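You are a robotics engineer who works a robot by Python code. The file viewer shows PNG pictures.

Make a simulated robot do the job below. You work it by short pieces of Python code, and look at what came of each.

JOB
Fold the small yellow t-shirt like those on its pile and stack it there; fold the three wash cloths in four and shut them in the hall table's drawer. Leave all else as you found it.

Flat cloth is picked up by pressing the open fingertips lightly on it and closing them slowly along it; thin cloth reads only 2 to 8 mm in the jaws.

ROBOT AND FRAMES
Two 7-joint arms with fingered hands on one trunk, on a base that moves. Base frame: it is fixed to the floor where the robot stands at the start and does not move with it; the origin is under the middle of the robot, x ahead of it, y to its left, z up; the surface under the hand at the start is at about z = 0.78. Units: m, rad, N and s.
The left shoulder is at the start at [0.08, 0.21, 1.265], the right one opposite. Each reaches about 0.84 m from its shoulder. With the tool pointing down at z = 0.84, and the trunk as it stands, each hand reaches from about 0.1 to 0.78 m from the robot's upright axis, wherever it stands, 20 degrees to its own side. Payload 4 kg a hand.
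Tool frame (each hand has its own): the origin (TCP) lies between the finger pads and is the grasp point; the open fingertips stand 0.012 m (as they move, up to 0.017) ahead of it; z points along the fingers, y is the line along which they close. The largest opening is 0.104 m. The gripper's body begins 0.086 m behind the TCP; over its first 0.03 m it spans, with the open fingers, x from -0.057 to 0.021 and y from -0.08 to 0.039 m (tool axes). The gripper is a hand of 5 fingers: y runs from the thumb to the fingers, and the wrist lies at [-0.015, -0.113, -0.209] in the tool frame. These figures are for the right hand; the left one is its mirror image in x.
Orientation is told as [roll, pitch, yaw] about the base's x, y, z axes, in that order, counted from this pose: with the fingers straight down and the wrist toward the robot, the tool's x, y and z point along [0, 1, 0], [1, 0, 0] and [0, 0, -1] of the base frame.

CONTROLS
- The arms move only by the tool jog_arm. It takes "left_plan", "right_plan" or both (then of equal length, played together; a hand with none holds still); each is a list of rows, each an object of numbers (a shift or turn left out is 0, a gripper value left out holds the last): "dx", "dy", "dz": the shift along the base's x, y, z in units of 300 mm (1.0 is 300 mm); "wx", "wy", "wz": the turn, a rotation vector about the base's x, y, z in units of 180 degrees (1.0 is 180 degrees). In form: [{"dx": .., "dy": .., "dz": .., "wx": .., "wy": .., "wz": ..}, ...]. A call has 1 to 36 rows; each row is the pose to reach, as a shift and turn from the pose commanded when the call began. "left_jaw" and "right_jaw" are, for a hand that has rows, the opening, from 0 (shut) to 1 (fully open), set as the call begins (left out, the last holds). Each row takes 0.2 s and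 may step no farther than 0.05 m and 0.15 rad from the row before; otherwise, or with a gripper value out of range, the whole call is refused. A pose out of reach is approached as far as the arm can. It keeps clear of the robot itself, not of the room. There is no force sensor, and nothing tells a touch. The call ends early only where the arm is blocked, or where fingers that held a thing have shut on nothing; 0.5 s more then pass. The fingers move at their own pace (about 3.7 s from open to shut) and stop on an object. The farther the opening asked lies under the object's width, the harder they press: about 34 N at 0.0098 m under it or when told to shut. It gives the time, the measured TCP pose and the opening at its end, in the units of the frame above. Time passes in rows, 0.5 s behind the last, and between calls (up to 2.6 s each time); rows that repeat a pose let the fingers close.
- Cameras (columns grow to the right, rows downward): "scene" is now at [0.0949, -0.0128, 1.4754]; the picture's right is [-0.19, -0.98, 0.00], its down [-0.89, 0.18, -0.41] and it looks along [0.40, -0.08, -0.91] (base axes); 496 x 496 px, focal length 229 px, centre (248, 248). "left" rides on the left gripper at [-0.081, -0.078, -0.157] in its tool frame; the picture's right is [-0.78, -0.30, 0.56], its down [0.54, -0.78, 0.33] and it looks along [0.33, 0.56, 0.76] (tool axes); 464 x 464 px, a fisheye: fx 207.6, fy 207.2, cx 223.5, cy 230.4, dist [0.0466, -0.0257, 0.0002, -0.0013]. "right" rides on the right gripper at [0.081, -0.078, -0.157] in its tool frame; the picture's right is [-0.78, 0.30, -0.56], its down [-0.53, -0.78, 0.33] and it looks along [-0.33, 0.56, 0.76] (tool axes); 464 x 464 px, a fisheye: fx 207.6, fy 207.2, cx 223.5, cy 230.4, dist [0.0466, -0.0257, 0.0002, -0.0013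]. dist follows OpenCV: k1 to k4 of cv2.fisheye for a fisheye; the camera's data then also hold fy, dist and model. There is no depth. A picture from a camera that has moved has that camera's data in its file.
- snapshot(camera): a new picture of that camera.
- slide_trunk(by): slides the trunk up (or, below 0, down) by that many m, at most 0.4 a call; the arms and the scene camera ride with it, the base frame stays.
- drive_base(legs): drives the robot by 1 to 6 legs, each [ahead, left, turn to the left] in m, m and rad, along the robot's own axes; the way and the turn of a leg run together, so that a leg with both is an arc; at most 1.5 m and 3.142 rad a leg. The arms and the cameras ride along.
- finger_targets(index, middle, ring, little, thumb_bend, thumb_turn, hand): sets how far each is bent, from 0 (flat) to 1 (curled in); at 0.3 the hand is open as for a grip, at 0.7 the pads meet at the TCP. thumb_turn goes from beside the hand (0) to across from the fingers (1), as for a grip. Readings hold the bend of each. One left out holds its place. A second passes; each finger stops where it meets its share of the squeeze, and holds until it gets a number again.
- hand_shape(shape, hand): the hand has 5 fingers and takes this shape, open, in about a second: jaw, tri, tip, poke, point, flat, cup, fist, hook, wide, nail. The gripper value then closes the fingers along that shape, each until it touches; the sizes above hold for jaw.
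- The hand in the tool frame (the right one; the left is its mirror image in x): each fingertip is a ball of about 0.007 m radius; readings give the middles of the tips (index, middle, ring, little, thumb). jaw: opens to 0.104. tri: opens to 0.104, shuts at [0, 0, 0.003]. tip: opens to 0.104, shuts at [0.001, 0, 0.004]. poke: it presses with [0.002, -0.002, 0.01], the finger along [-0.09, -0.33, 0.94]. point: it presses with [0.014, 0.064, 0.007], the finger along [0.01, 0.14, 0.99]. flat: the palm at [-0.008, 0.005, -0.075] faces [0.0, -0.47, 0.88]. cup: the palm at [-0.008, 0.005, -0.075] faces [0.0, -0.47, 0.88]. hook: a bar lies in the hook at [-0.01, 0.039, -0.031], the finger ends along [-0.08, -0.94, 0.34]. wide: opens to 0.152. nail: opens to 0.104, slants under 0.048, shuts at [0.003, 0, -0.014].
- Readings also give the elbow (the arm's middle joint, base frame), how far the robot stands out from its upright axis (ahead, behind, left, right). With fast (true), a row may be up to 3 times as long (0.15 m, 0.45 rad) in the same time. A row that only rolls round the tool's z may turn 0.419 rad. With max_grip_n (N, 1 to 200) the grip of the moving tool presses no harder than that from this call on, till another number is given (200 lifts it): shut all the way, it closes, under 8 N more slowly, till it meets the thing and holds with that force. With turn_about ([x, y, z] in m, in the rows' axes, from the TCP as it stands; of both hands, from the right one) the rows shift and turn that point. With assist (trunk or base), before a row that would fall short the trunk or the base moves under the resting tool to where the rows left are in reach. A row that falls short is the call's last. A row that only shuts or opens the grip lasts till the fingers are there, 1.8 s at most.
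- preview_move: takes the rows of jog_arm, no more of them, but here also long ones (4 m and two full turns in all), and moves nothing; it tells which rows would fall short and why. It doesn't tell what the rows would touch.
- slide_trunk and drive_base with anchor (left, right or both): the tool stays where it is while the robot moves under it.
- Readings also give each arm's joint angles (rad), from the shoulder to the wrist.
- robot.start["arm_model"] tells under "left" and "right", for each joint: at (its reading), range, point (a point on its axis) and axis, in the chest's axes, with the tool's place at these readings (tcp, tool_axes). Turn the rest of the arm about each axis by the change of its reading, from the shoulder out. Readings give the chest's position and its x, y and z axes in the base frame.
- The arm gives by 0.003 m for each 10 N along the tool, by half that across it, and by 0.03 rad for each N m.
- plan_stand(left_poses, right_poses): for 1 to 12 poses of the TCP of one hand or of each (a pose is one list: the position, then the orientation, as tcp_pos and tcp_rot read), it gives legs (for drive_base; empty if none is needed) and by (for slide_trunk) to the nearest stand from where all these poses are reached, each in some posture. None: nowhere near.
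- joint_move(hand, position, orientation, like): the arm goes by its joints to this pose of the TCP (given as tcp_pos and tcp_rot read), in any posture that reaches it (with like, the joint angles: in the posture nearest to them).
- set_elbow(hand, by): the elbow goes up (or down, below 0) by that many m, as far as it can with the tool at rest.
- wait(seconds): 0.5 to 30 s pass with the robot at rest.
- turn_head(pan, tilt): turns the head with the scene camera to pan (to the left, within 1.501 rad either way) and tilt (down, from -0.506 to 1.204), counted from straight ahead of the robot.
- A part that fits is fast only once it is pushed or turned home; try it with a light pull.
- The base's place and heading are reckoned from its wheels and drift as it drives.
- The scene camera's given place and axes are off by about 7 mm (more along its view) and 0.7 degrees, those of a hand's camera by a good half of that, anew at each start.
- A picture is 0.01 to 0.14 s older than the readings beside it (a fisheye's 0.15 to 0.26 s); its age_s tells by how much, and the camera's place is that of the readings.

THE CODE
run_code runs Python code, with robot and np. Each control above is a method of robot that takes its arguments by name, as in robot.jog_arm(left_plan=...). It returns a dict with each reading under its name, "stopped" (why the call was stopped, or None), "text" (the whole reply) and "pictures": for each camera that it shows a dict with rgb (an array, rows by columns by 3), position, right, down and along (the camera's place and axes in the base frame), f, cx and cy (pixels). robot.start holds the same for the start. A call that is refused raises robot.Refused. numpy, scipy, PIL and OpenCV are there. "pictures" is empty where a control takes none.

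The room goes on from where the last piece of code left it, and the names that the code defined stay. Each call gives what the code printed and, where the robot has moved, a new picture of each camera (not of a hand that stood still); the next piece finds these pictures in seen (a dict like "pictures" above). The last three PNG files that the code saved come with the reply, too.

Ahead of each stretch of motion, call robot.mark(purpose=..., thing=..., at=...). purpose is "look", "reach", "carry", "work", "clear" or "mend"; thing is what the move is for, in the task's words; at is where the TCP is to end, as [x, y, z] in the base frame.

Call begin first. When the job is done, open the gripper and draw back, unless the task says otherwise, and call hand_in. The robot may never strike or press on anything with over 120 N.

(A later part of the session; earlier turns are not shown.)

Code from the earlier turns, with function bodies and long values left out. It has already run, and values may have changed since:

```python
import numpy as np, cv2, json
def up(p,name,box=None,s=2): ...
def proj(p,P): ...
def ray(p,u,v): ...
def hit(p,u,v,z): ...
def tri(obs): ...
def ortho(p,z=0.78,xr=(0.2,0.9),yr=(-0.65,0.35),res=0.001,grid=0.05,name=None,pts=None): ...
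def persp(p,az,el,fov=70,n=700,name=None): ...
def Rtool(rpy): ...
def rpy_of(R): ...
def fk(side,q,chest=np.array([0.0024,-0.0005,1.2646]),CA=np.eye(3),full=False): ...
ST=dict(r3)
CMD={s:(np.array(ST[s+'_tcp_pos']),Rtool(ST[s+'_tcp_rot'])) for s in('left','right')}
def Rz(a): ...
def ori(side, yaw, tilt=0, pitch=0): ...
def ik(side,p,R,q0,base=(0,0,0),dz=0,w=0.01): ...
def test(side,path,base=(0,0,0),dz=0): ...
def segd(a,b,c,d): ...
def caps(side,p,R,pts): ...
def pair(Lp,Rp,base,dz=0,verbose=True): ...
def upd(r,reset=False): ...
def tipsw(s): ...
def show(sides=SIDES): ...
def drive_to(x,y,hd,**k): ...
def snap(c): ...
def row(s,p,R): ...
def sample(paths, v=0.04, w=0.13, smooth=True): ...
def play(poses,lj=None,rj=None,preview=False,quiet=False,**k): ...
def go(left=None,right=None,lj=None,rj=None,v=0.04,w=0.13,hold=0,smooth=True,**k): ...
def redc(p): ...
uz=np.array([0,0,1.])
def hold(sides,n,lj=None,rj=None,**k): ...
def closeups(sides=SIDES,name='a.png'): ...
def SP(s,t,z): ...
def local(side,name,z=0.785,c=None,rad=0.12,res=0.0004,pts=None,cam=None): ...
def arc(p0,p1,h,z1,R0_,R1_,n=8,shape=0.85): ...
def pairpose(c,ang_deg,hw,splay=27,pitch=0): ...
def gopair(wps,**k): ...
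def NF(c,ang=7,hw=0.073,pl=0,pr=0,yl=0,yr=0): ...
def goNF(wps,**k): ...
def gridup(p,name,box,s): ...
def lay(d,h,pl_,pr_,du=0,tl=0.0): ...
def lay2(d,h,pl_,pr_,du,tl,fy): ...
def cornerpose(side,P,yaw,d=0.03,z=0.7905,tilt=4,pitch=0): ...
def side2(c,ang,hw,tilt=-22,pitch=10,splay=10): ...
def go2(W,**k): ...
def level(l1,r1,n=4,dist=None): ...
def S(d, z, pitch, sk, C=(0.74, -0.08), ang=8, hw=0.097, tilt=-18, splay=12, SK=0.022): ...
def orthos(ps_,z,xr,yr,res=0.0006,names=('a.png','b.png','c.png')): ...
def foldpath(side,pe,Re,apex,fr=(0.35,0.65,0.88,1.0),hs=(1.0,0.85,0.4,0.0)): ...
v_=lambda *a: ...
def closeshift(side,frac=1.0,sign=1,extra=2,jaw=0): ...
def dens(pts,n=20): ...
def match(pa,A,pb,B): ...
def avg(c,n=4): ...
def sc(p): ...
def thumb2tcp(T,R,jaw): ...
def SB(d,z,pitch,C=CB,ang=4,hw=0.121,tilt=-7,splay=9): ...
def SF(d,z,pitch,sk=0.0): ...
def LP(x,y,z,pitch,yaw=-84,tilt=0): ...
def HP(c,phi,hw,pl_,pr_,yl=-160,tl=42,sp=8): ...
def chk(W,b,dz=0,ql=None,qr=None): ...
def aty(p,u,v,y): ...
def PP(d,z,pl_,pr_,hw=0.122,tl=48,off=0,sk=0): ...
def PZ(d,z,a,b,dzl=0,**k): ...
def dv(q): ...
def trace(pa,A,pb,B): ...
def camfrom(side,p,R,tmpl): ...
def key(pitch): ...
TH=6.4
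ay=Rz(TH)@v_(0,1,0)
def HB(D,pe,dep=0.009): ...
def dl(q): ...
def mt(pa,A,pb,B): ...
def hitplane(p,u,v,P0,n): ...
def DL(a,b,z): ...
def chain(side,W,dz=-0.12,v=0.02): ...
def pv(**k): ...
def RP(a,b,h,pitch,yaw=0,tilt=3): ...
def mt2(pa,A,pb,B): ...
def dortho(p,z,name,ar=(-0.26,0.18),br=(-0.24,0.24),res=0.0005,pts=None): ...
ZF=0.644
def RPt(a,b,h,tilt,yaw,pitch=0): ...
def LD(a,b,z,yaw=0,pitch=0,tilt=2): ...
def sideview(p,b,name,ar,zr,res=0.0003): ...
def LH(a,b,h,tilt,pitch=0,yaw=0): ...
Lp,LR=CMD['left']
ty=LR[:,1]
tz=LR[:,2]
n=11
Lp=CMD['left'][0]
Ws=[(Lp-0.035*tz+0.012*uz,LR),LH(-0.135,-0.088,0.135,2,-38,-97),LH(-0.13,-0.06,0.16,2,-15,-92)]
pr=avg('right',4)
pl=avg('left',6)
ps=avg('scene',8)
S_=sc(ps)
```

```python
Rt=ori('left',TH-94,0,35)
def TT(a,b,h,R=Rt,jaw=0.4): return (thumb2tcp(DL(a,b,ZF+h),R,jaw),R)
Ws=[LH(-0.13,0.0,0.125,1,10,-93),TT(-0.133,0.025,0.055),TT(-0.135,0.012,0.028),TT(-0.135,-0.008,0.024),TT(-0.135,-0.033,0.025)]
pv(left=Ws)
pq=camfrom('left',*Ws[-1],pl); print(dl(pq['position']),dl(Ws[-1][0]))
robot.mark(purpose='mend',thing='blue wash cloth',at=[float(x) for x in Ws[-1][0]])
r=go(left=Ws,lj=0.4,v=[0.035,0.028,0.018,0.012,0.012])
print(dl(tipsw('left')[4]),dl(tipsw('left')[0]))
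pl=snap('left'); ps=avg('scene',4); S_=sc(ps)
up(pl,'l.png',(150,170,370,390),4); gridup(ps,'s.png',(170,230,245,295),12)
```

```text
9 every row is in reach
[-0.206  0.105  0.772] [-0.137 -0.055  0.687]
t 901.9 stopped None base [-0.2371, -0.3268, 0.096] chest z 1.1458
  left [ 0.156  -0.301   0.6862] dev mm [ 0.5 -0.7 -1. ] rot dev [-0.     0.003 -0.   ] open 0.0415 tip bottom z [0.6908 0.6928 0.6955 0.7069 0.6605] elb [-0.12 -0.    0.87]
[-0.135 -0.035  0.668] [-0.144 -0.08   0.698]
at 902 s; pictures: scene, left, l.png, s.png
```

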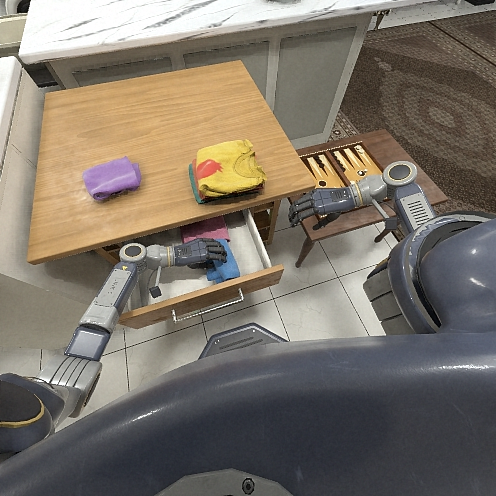

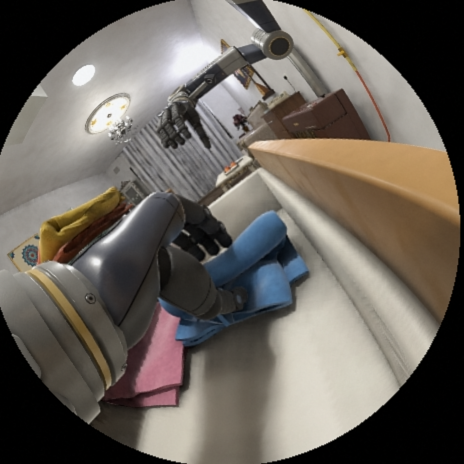

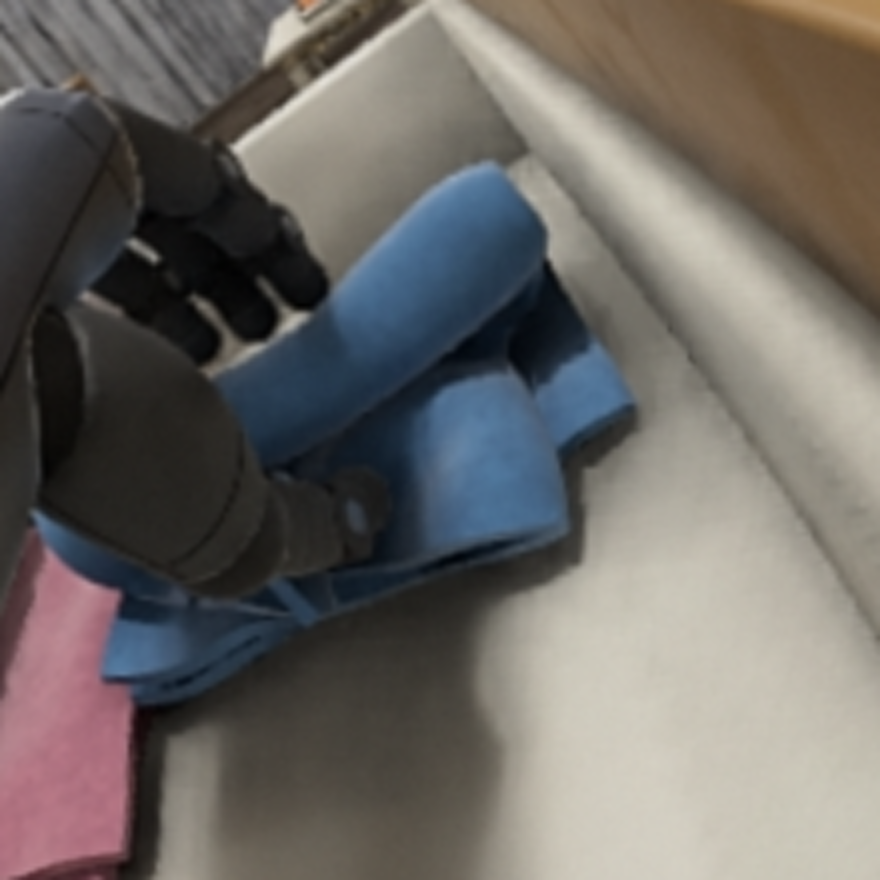

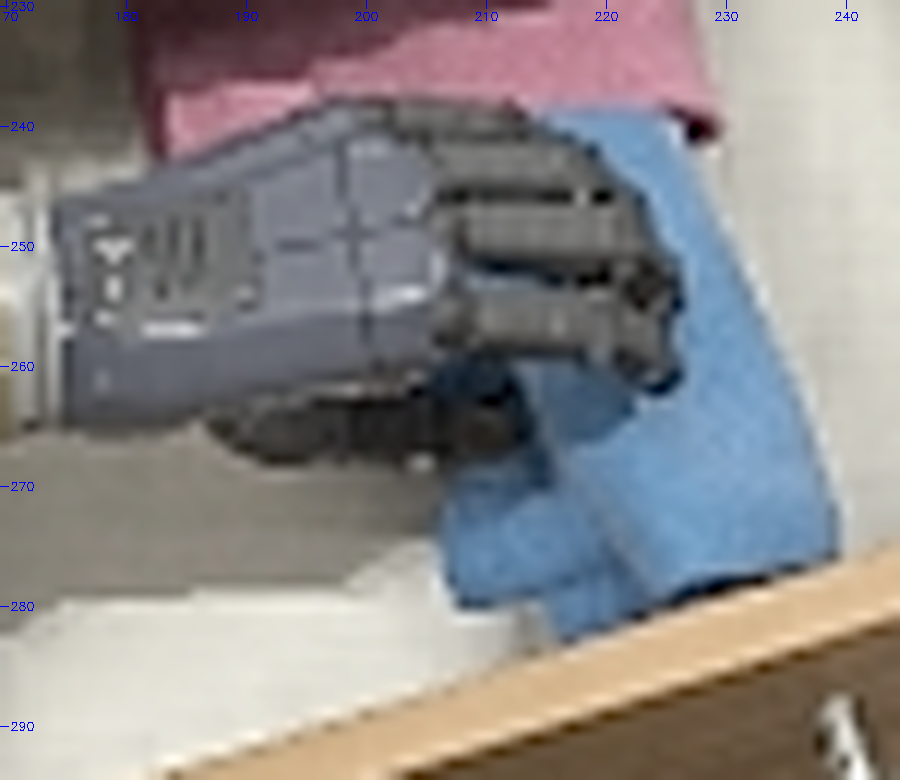

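```python
pl=avg('left',4); pr=avg('right',5)
gridup(pr,'r.png',(135,165,235,265),9)
print('near end of edge',dl(tri([(pl,286,229),(S_,223,279)])[0]),tri([(pl,286,229),(S_,223,279)])[1])
print('edge top by scene',[dl(hit(S_,*q,0.69)) for q in [(213,260),(217,269),(223,279)]],'hinge',[dl(hit(S_,*q,0.665)) for q in [(226,240),(233,257),(239,274)]])
for q in [(286,234),(270,250),(245,270),(222,285)]: print(q,dl(hitplane(pl,*q,DL(0,-0.058,0),ay)))
for q in [(262,216),(245,232),(230,248)]: print(q,dl(hitplane(pl,*q,DL(0,-0.068,0),ay)))
```

```text
near end of edge [-0.198 -0.063  0.684] [0.0029, 0.0029]
edge top by scene [array([-0.126, -0.05 ,  0.69 ]), array([-0.16 , -0.054,  0.69 ]), array([-0.197, -0.063,  0.69 ])] hinge [array([-0.055, -0.11 ,  0.665]), array([-0.124, -0.115,  0.665]), array([-0.188, -0.117,  0.665])]
(286, 234) [-0.198 -0.058  0.681]
(270, 250) [-0.178 -0.058  0.677]
(245, 270) [-0.148 -0.058  0.673]
(222, 285) [-0.119 -0.058  0.672]
(262, 216) [-0.19  -0.068  0.704]
(245, 232) [-0.169 -0.068  0.701]
(230, 248) [-0.148 -0.068  0.696]
at 902 s; pictures: r.png
```

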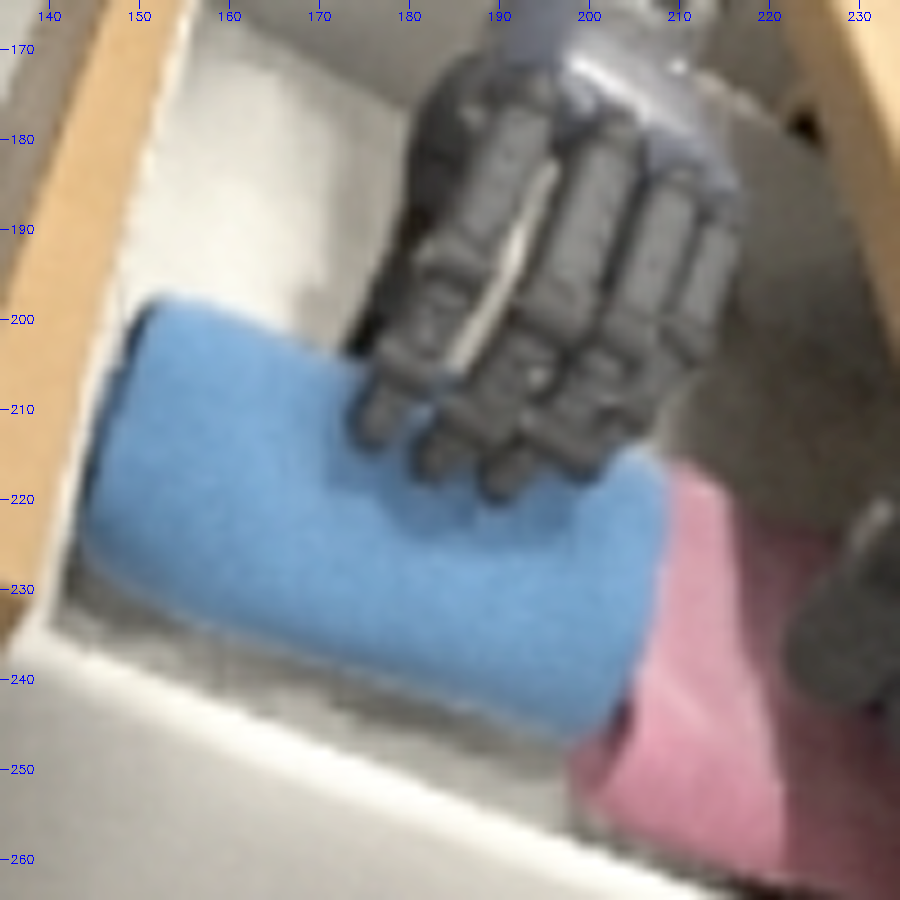

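```python
Rt2=ori('left',TH-94,0,12)
P1=TT(-0.133,-0.034,0.0285,Rt2)
r=go(left=[P1],v=0.012,w=0.1)
print(dl(tipsw('left')[4]),dl(tipsw('left')[0]),dl(tipsw('left')[1]))
pl=snap('left'); up(pl,'l0.png',(150,170,370,390),4)
ty=Rt2[:,1]
n=8
r=play({'left':[(P1[0]+ty*0.013*min(1,(i+1)/6)+uz*0.003*min(1,(i+1)/6),Rt2) for i in range(n)]},lj=0)
print(np.array(ST['left_fingertips']).round(4))
pl=snap('left'); ps=avg('scene',4); S_=sc(ps); pr=avg('right',4)
up(pl,'l.png',(150,170,370,390),4); gridup(ps,'s.png',(170,230,245,295),12)
```

```text
t 903.5 stopped None base [-0.2371, -0.3268, 0.096] chest z 1.1456
  left [ 0.1577 -0.3066  0.6798] dev mm [-0.1 -0.3 -0.6] rot dev [ 0.001  0.    -0.002] open 0.0415 tip bottom z [0.6738 0.6752 0.6784 0.6912 0.664 ] elb [-0.08  0.02  0.89]
[-0.133 -0.035  0.671] [-0.143 -0.089  0.681] [-0.126 -0.092  0.682]
t 905.5 stopped None base [-0.2371, -0.3268, 0.096] chest z 1.1456
  left [ 0.1584 -0.3201  0.6854] dev mm [ 0.1 -1.1 -0.7] rot dev [ 0.     0.    -0.002] open 0.0 tip bottom z [0.6755 0.6749 0.6774 0.6914 0.67  ] elb [-0.08  0.01  0.89]
[[-0.0062  0.007   0.0045]
 [ 0.0113  0.0052  0.0047]
 [ 0.0285  0.0025  0.0016]
 [ 0.0427  0.0026 -0.0127]
 [-0.0009 -0.0184  0.0047]]
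at 906 s; pictures: scene, left, l0.png, l.png, s.png
```

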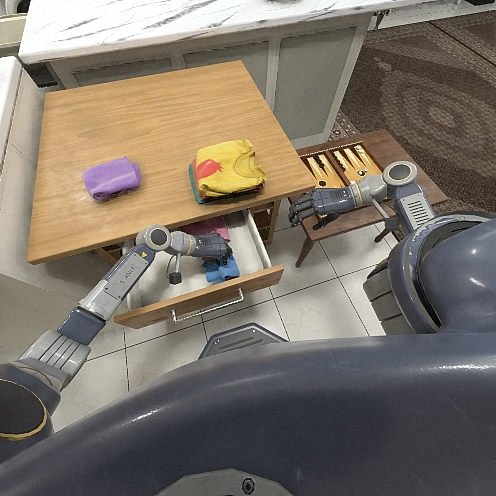

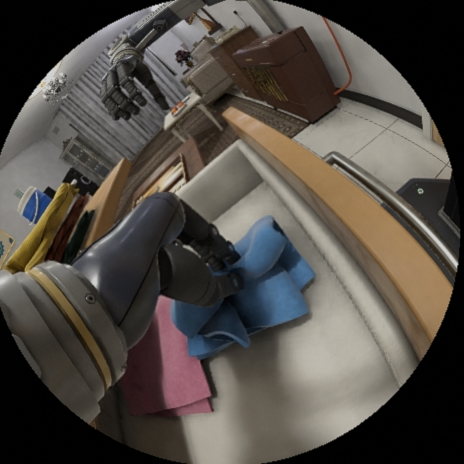

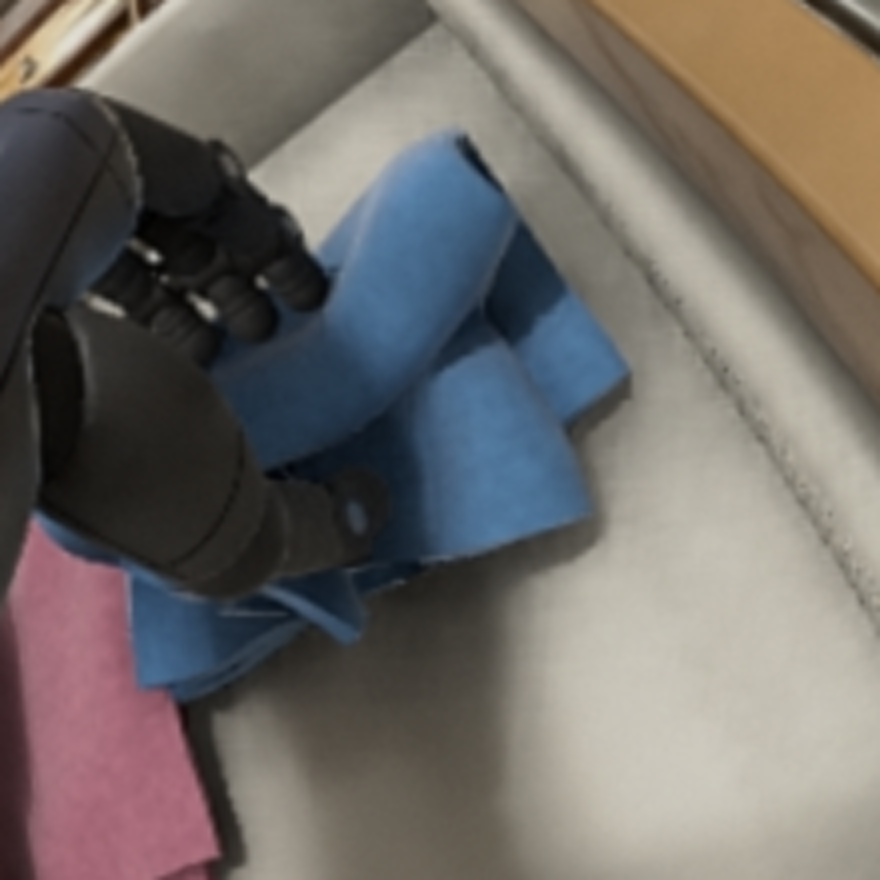

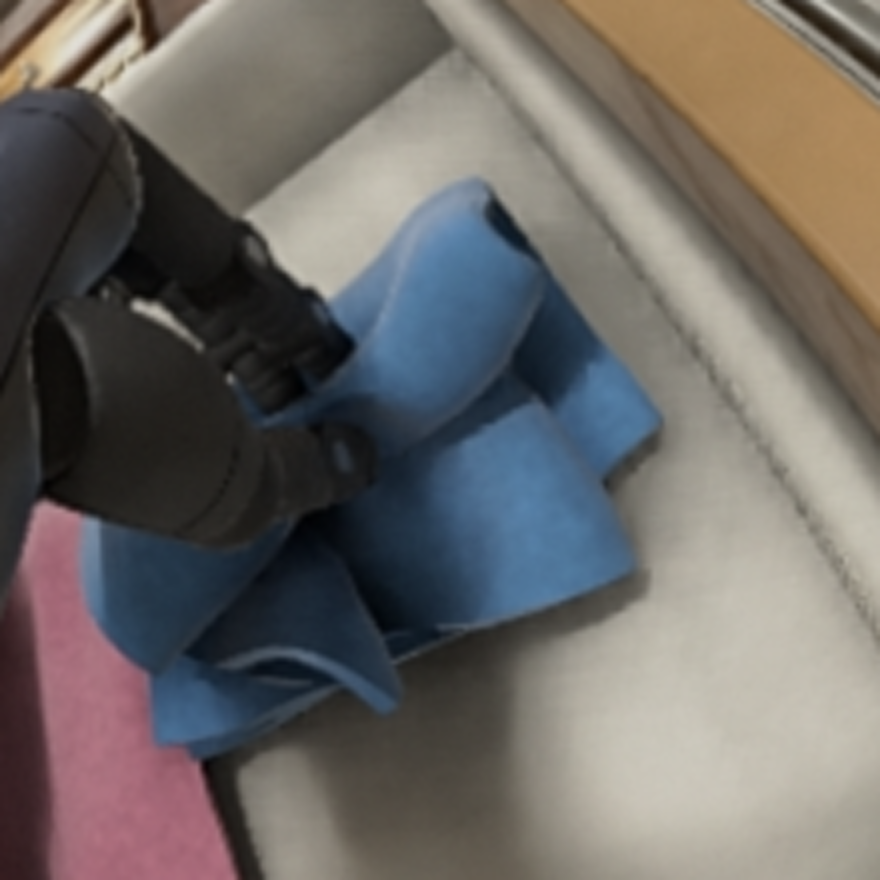

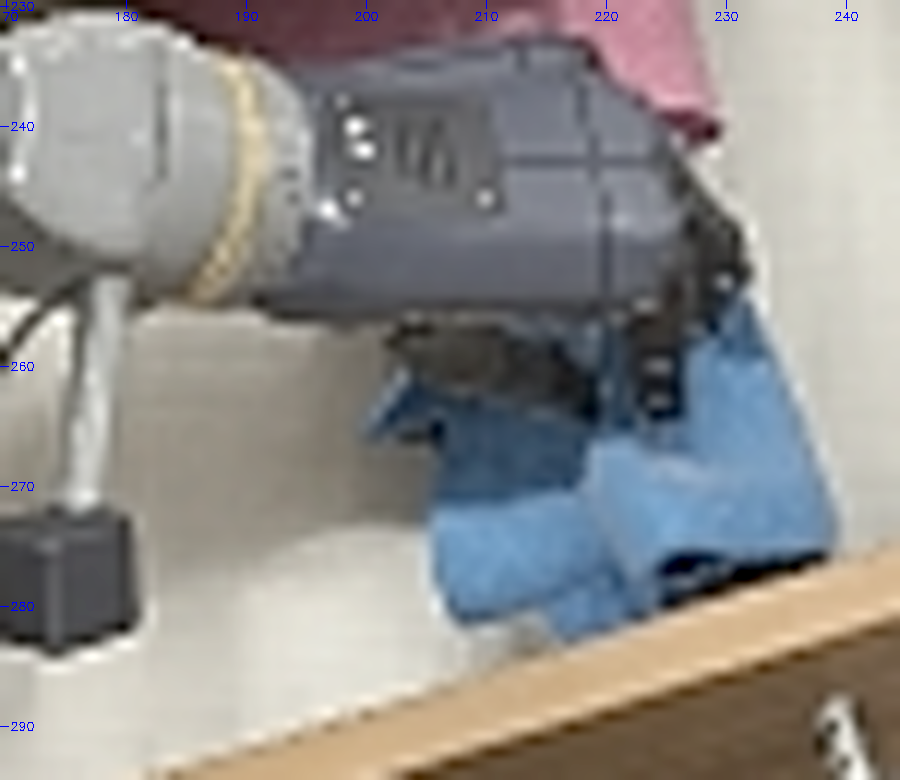

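```python
Ws=[LH(-0.135,-0.08,0.075,1,5,-94),LH(-0.134,-0.055,0.125,1,-10,-94),LH(-0.133,0.02,0.16,1,-25,-94)]
r=go(left=Ws,v=0.028)
print(np.array(ST['left_fingertips']).round(4))
pl=avg('left',2); ps=avg('scene',4); S_=sc(ps); pr=avg('right',4)
up(pl,'l.png',(150,170,370,390),4); gridup(ps,'s.png',(150,220,235,305),11)
u,v=proj(pr,ST['left_tcp_pos']).astype(int); print(u,v); gridup(pr,'r.png',(u-55,max(v-30,0),u+40,v+70),9)
```

```text
t 907.9 stopped None base [-0.2371, -0.3268, 0.096] chest z 1.1456
  left [ 0.1506 -0.2257  0.8035] dev mm [ 0.  -0.7 -0.5] rot dev [-0.006  0.006 -0.   ] open 0.0 tip bottom z [0.7896 0.7916 0.7956 0.8064 0.7993] elb [0.02 0.05 0.98]
[[-0.006   0.0039  0.0057]
 [ 0.013   0.0035  0.0039]
 [ 0.0274 -0.0004  0.0015]
 [ 0.0434  0.0019 -0.0113]
 [-0.0016 -0.0144  0.0035]]
206 155
at 910 s; pictures: scene, left, l.png, s.png, r.png
```

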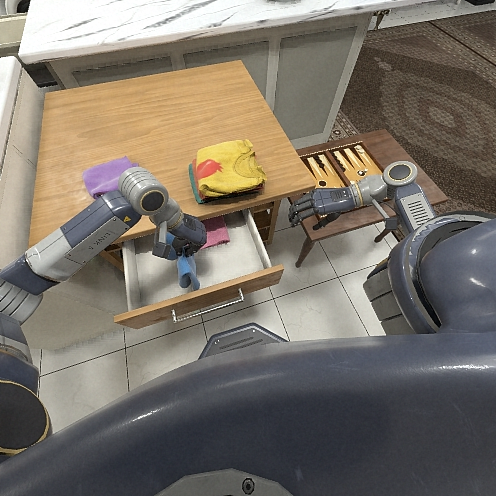

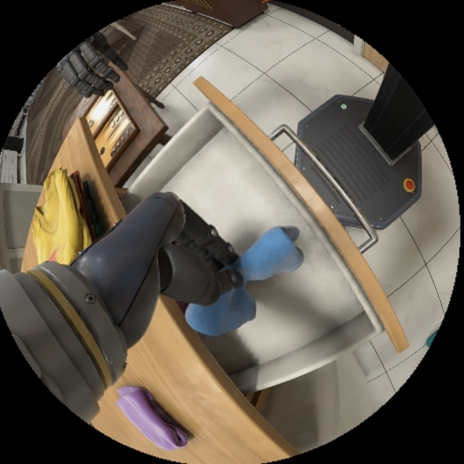

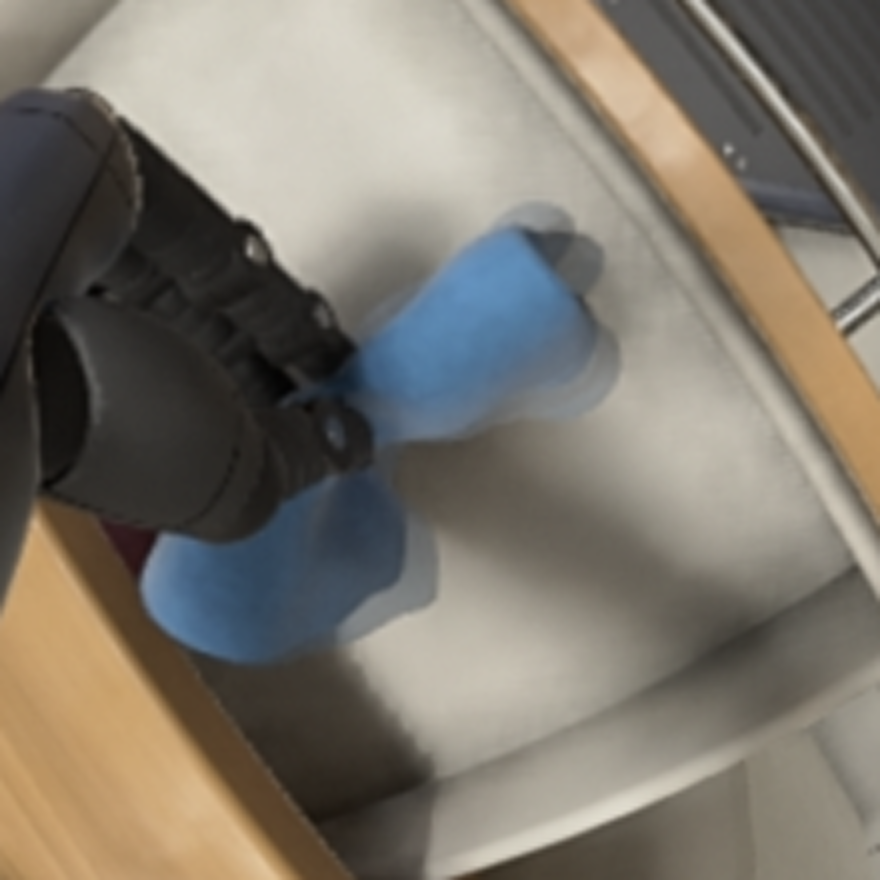

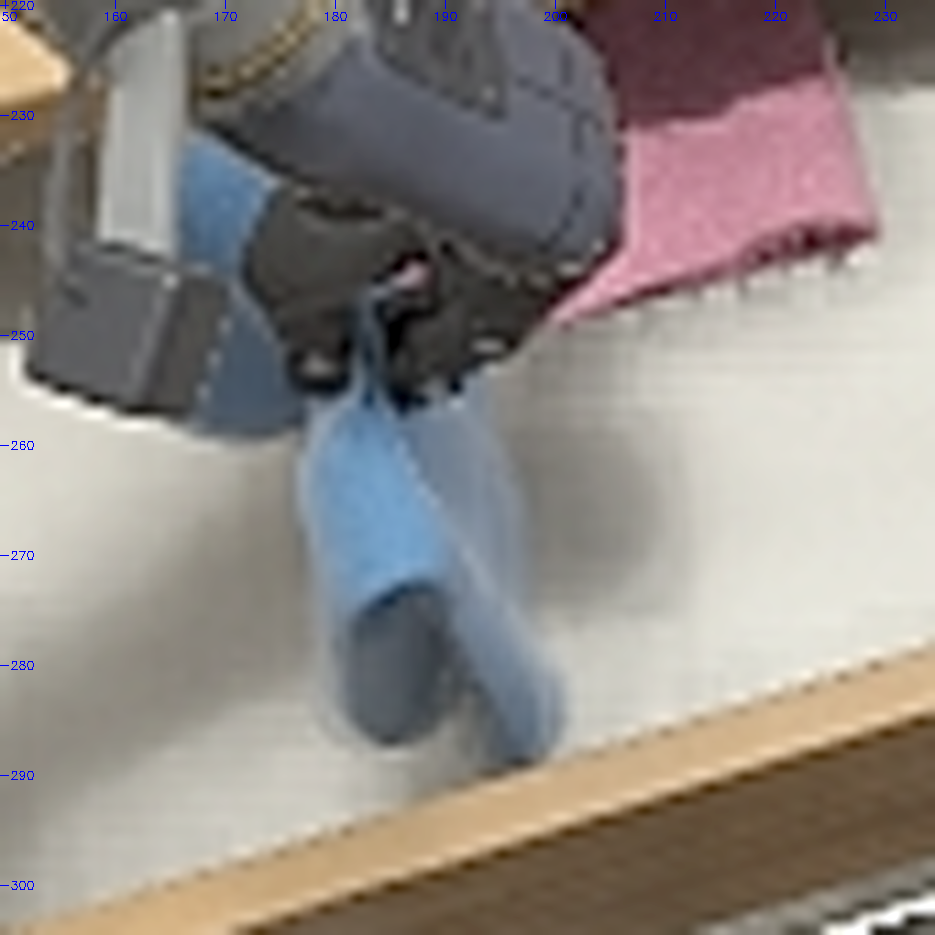

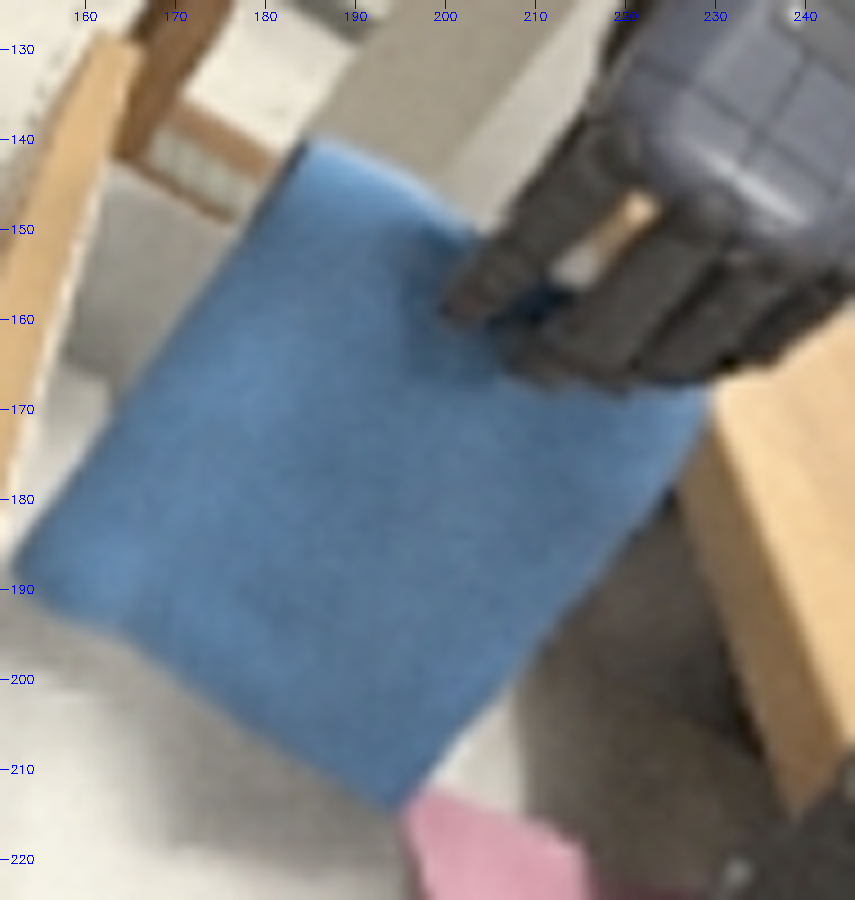

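```python
pl=snap('left'); pl=snap('left'); ps=snap('scene'); S_=sc(ps); pr=snap('right')
gridup(pl,'l.png',(170,200,330,350),6); gridup(ps,'s.png',(150,220,235,305),11)
T=dl(ST['left_tcp_pos'])
print(T,dl(tri([(pr,152,189),(S_,197,288)])[0])-T)
for b in (-0.02,0,0.02): print(b,dl(hitplane(pr,194,214,DL(0,T[1]+b,0),ay))-T)
```

```text
[-0.133  0.019  0.804] [-0.058  0.003 -0.15 ]
-0.02 [ 0.064 -0.02  -0.145]
0 [ 0.073  0.    -0.157]
0.02 [ 0.082  0.02  -0.169]
at 911 s; pictures: l.png, s.png
```

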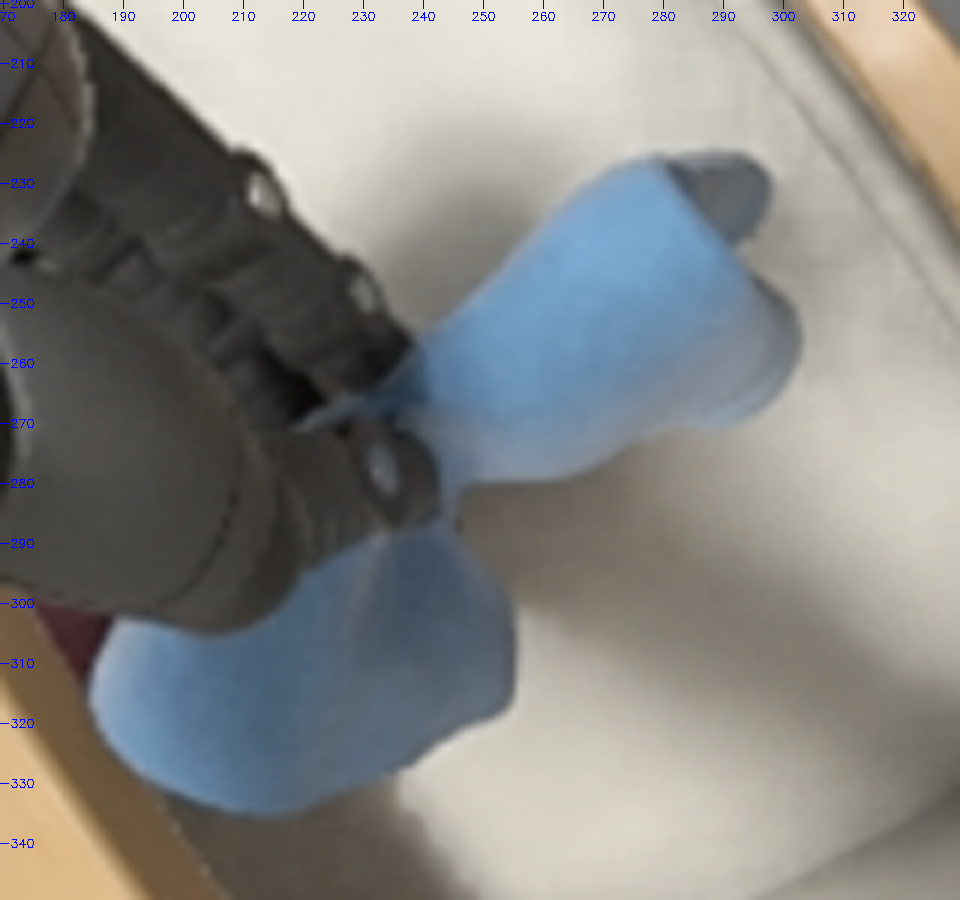

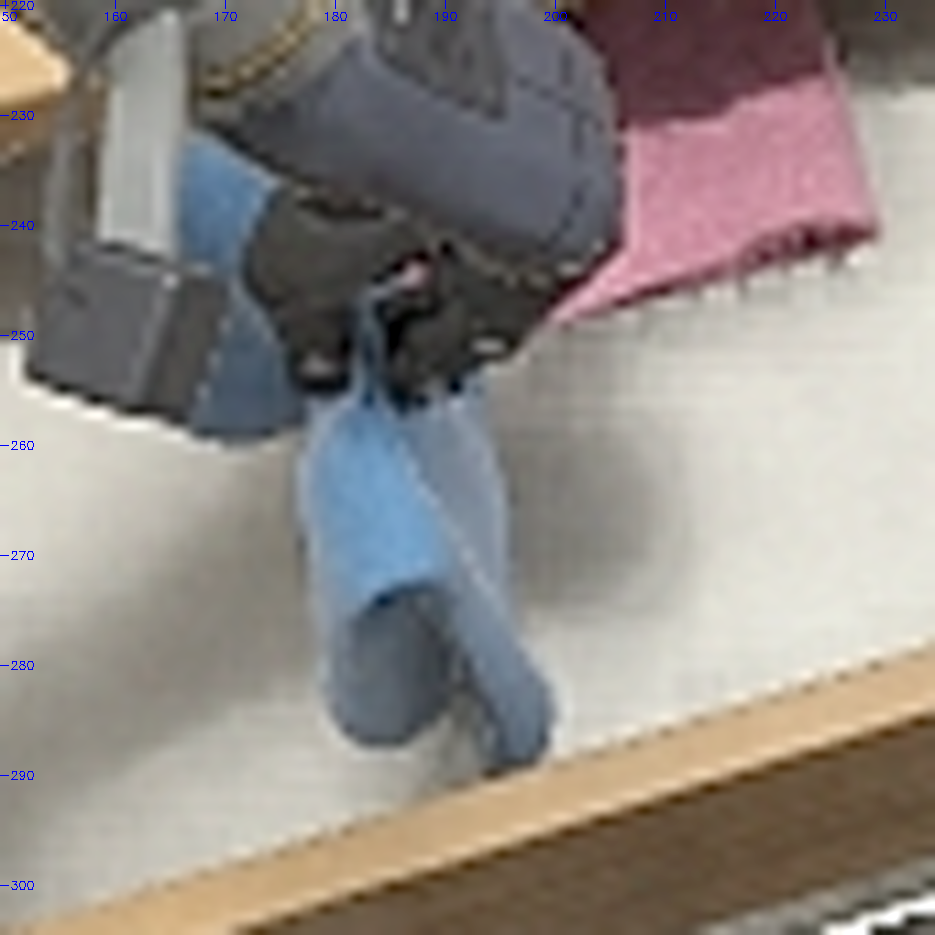

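```python
Ll=[LH(-0.139,0.022,0.148,1,-28,-93),LH(-0.14,-0.008,0.12,1,-30,-92),LH(-0.14,-0.048,0.089,1,-32,-91),LH(-0.14,-0.094,0.062,1,-30,-91),LH(-0.14,-0.14,0.043,1,-25,-91)]
pv(left=Ll)
robot.mark(purpose='carry',thing='blue wash cloth',at=[float(x) for x in Ll[-1][0]])
r=go(left=Ll,v=[0.015,0.02,0.022,0.022,0.022])
pl=snap('left'); ps=avg('scene',4); S_=sc(ps)
up(pl,'l.png',(150,170,370,410),4); gridup(ps,'s.png',(175,220,270,300),10)
```

```text
6 every row is in reach
t 913.8 stopped None base [-0.2371, -0.3268, 0.096] chest z 1.1456
  left [ 0.1621 -0.3855  0.6856] dev mm [ 0.6 -0.8 -1.4] rot dev [ 0.    -0.003  0.003] open 0.0 tip bottom z [0.6717 0.6724 0.678  0.6889 0.6807] elb [ 0.06 -0.09  0.96]
at 914 s; pictures: scene, left, l.png, s.png
```

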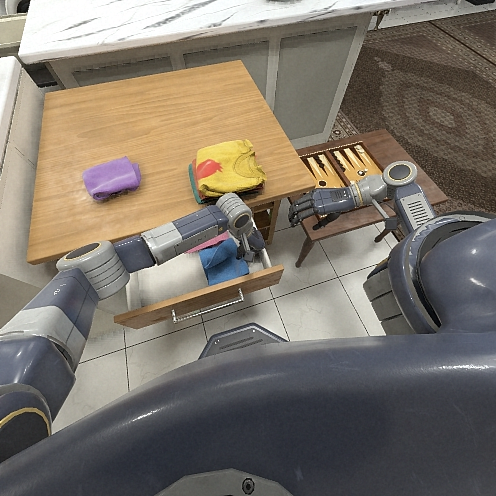

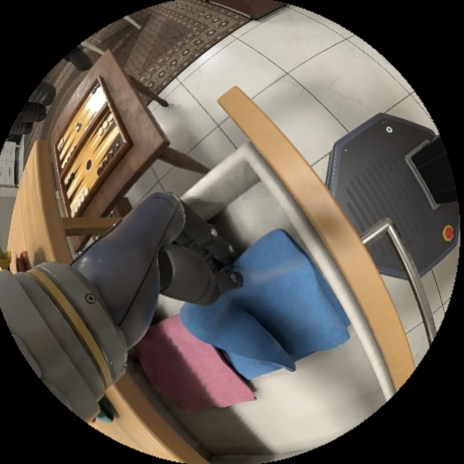

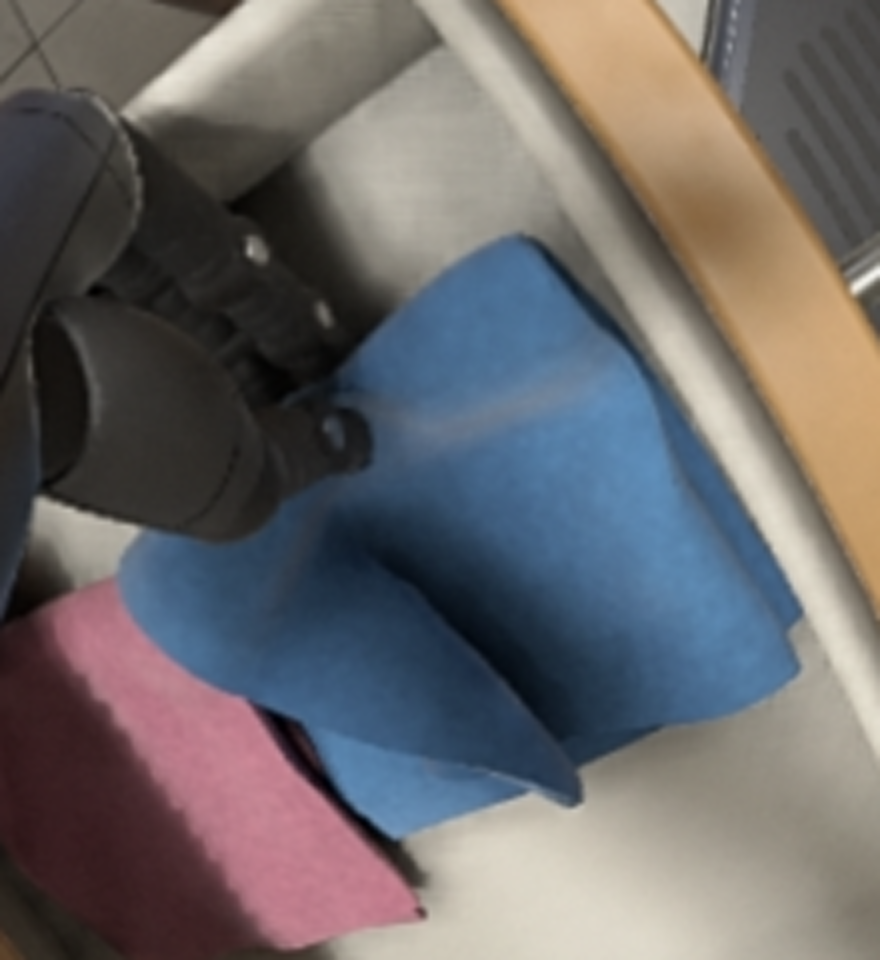

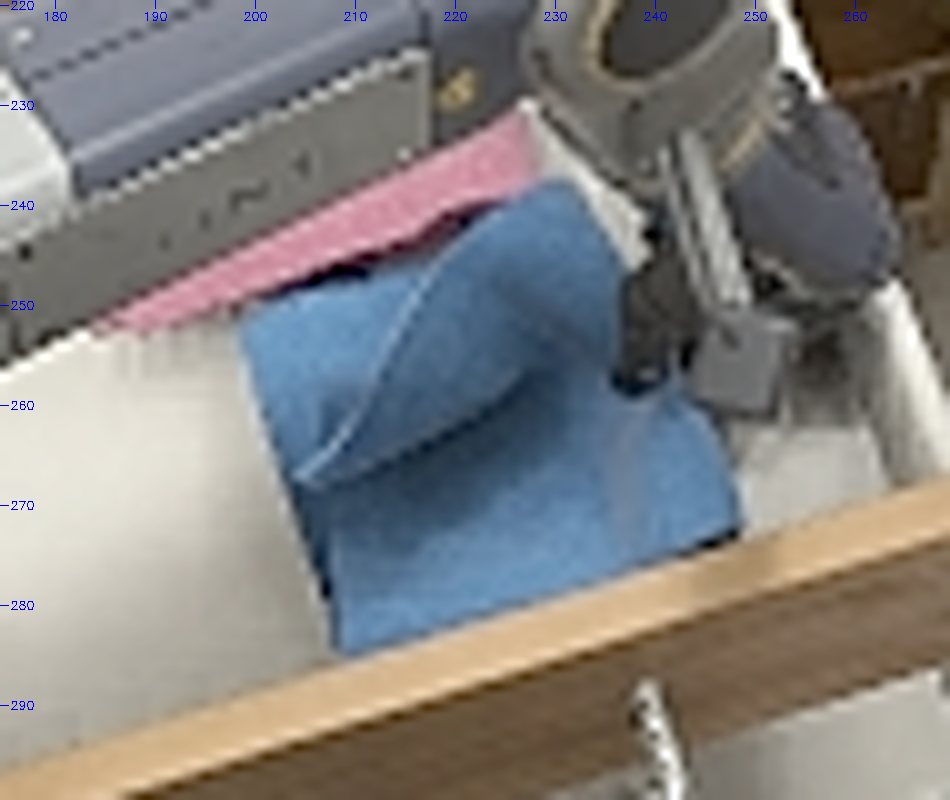

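```python
ps=avg('scene',4); pl=avg('left',4); pr=avg('right',4)
up(ps,'s.png',s=2); up(pl,'l.png',s=2); up(pr,'r.png',s=2)
show(); print([np.round(dl(t),3) for t in tipsw('left')])
```

```text
t 913.8 stopped None base [-0.2371, -0.3268, 0.096] chest z 1.1456
  left [ 0.1621 -0.3855  0.6856] dev mm [ 0.6 -0.8 -1.4] rot dev [ 0.    -0.003  0.003] open 0.0 tip bottom z [0.6717 0.6724 0.678  0.6889 0.6807] elb [ 0.06 -0.09  0.96]
  right [ 0.1622 -0.5663  0.8181] dev mm [ 0.5 -0.5 -0.9] rot dev [0.002 0.003 0.   ] open 0.0629 tip bottom z [0.8247 0.824  0.8282 0.8402 0.7914] elb [-0.15 -0.74  0.94]
[array([-0.145, -0.142,  0.679]), array([-0.126, -0.144,  0.679]), array([-0.112, -0.14 ,  0.685]), array([-0.096, -0.148,  0.696]), array([-0.14 , -0.128,  0.688])]
at 914 s; pictures: s.png, l.png, r.png
```

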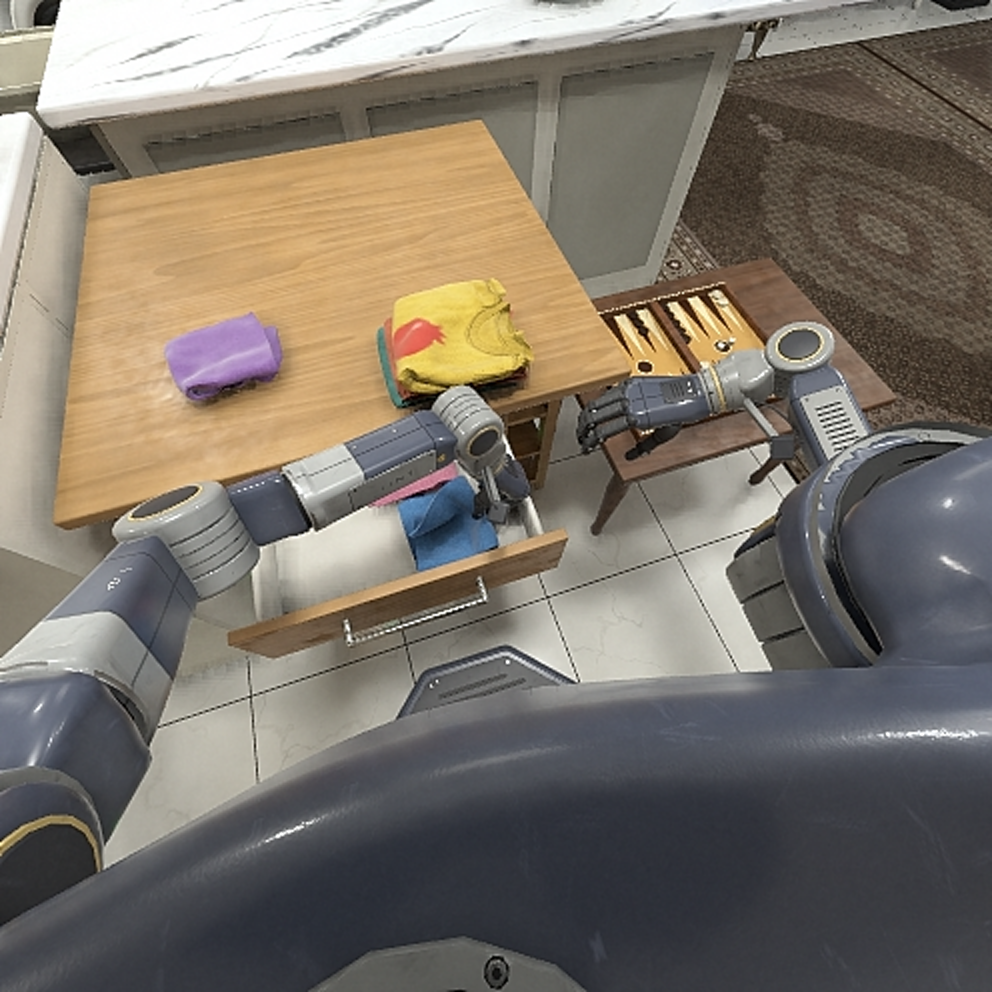

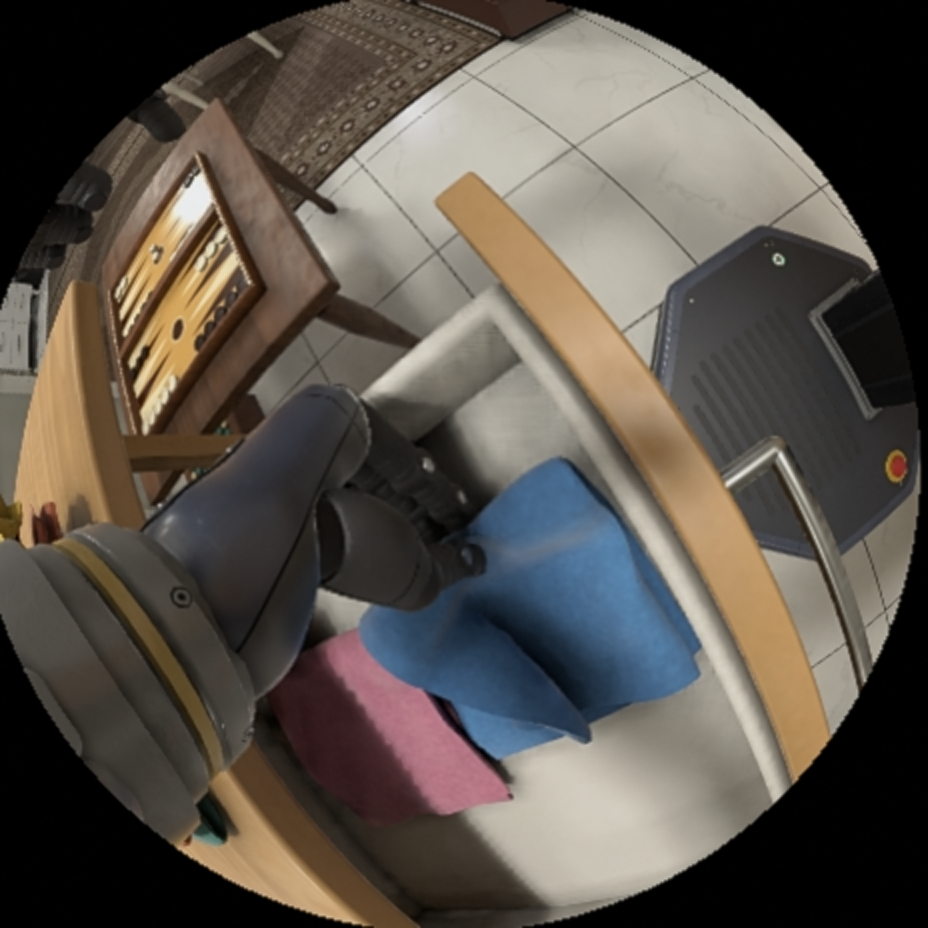

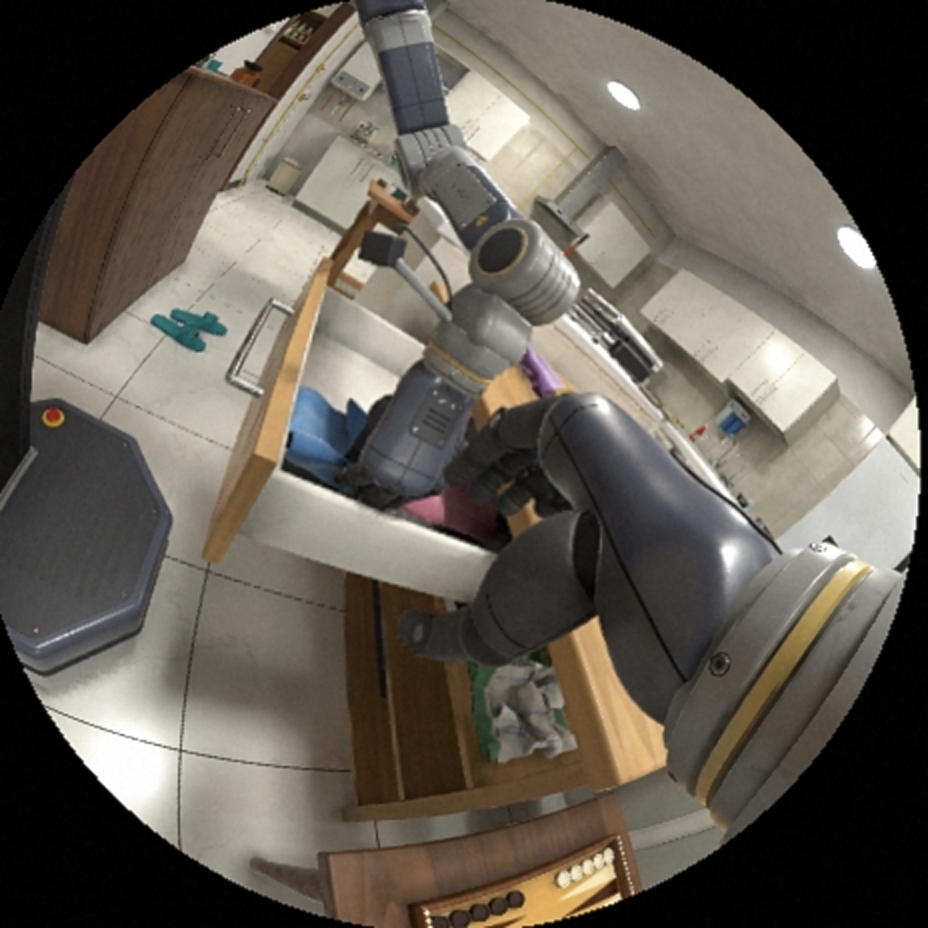

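```python
up(ps,'s.png',box=(180,220,280,300),s=9); up(pl,'l.png',box=(160,210,370,400),s=5); up(pr,'r.png',box=(130,180,210,260),s=10)
```

```text
at 914 s; pictures: s.png, l.png, r.png
```

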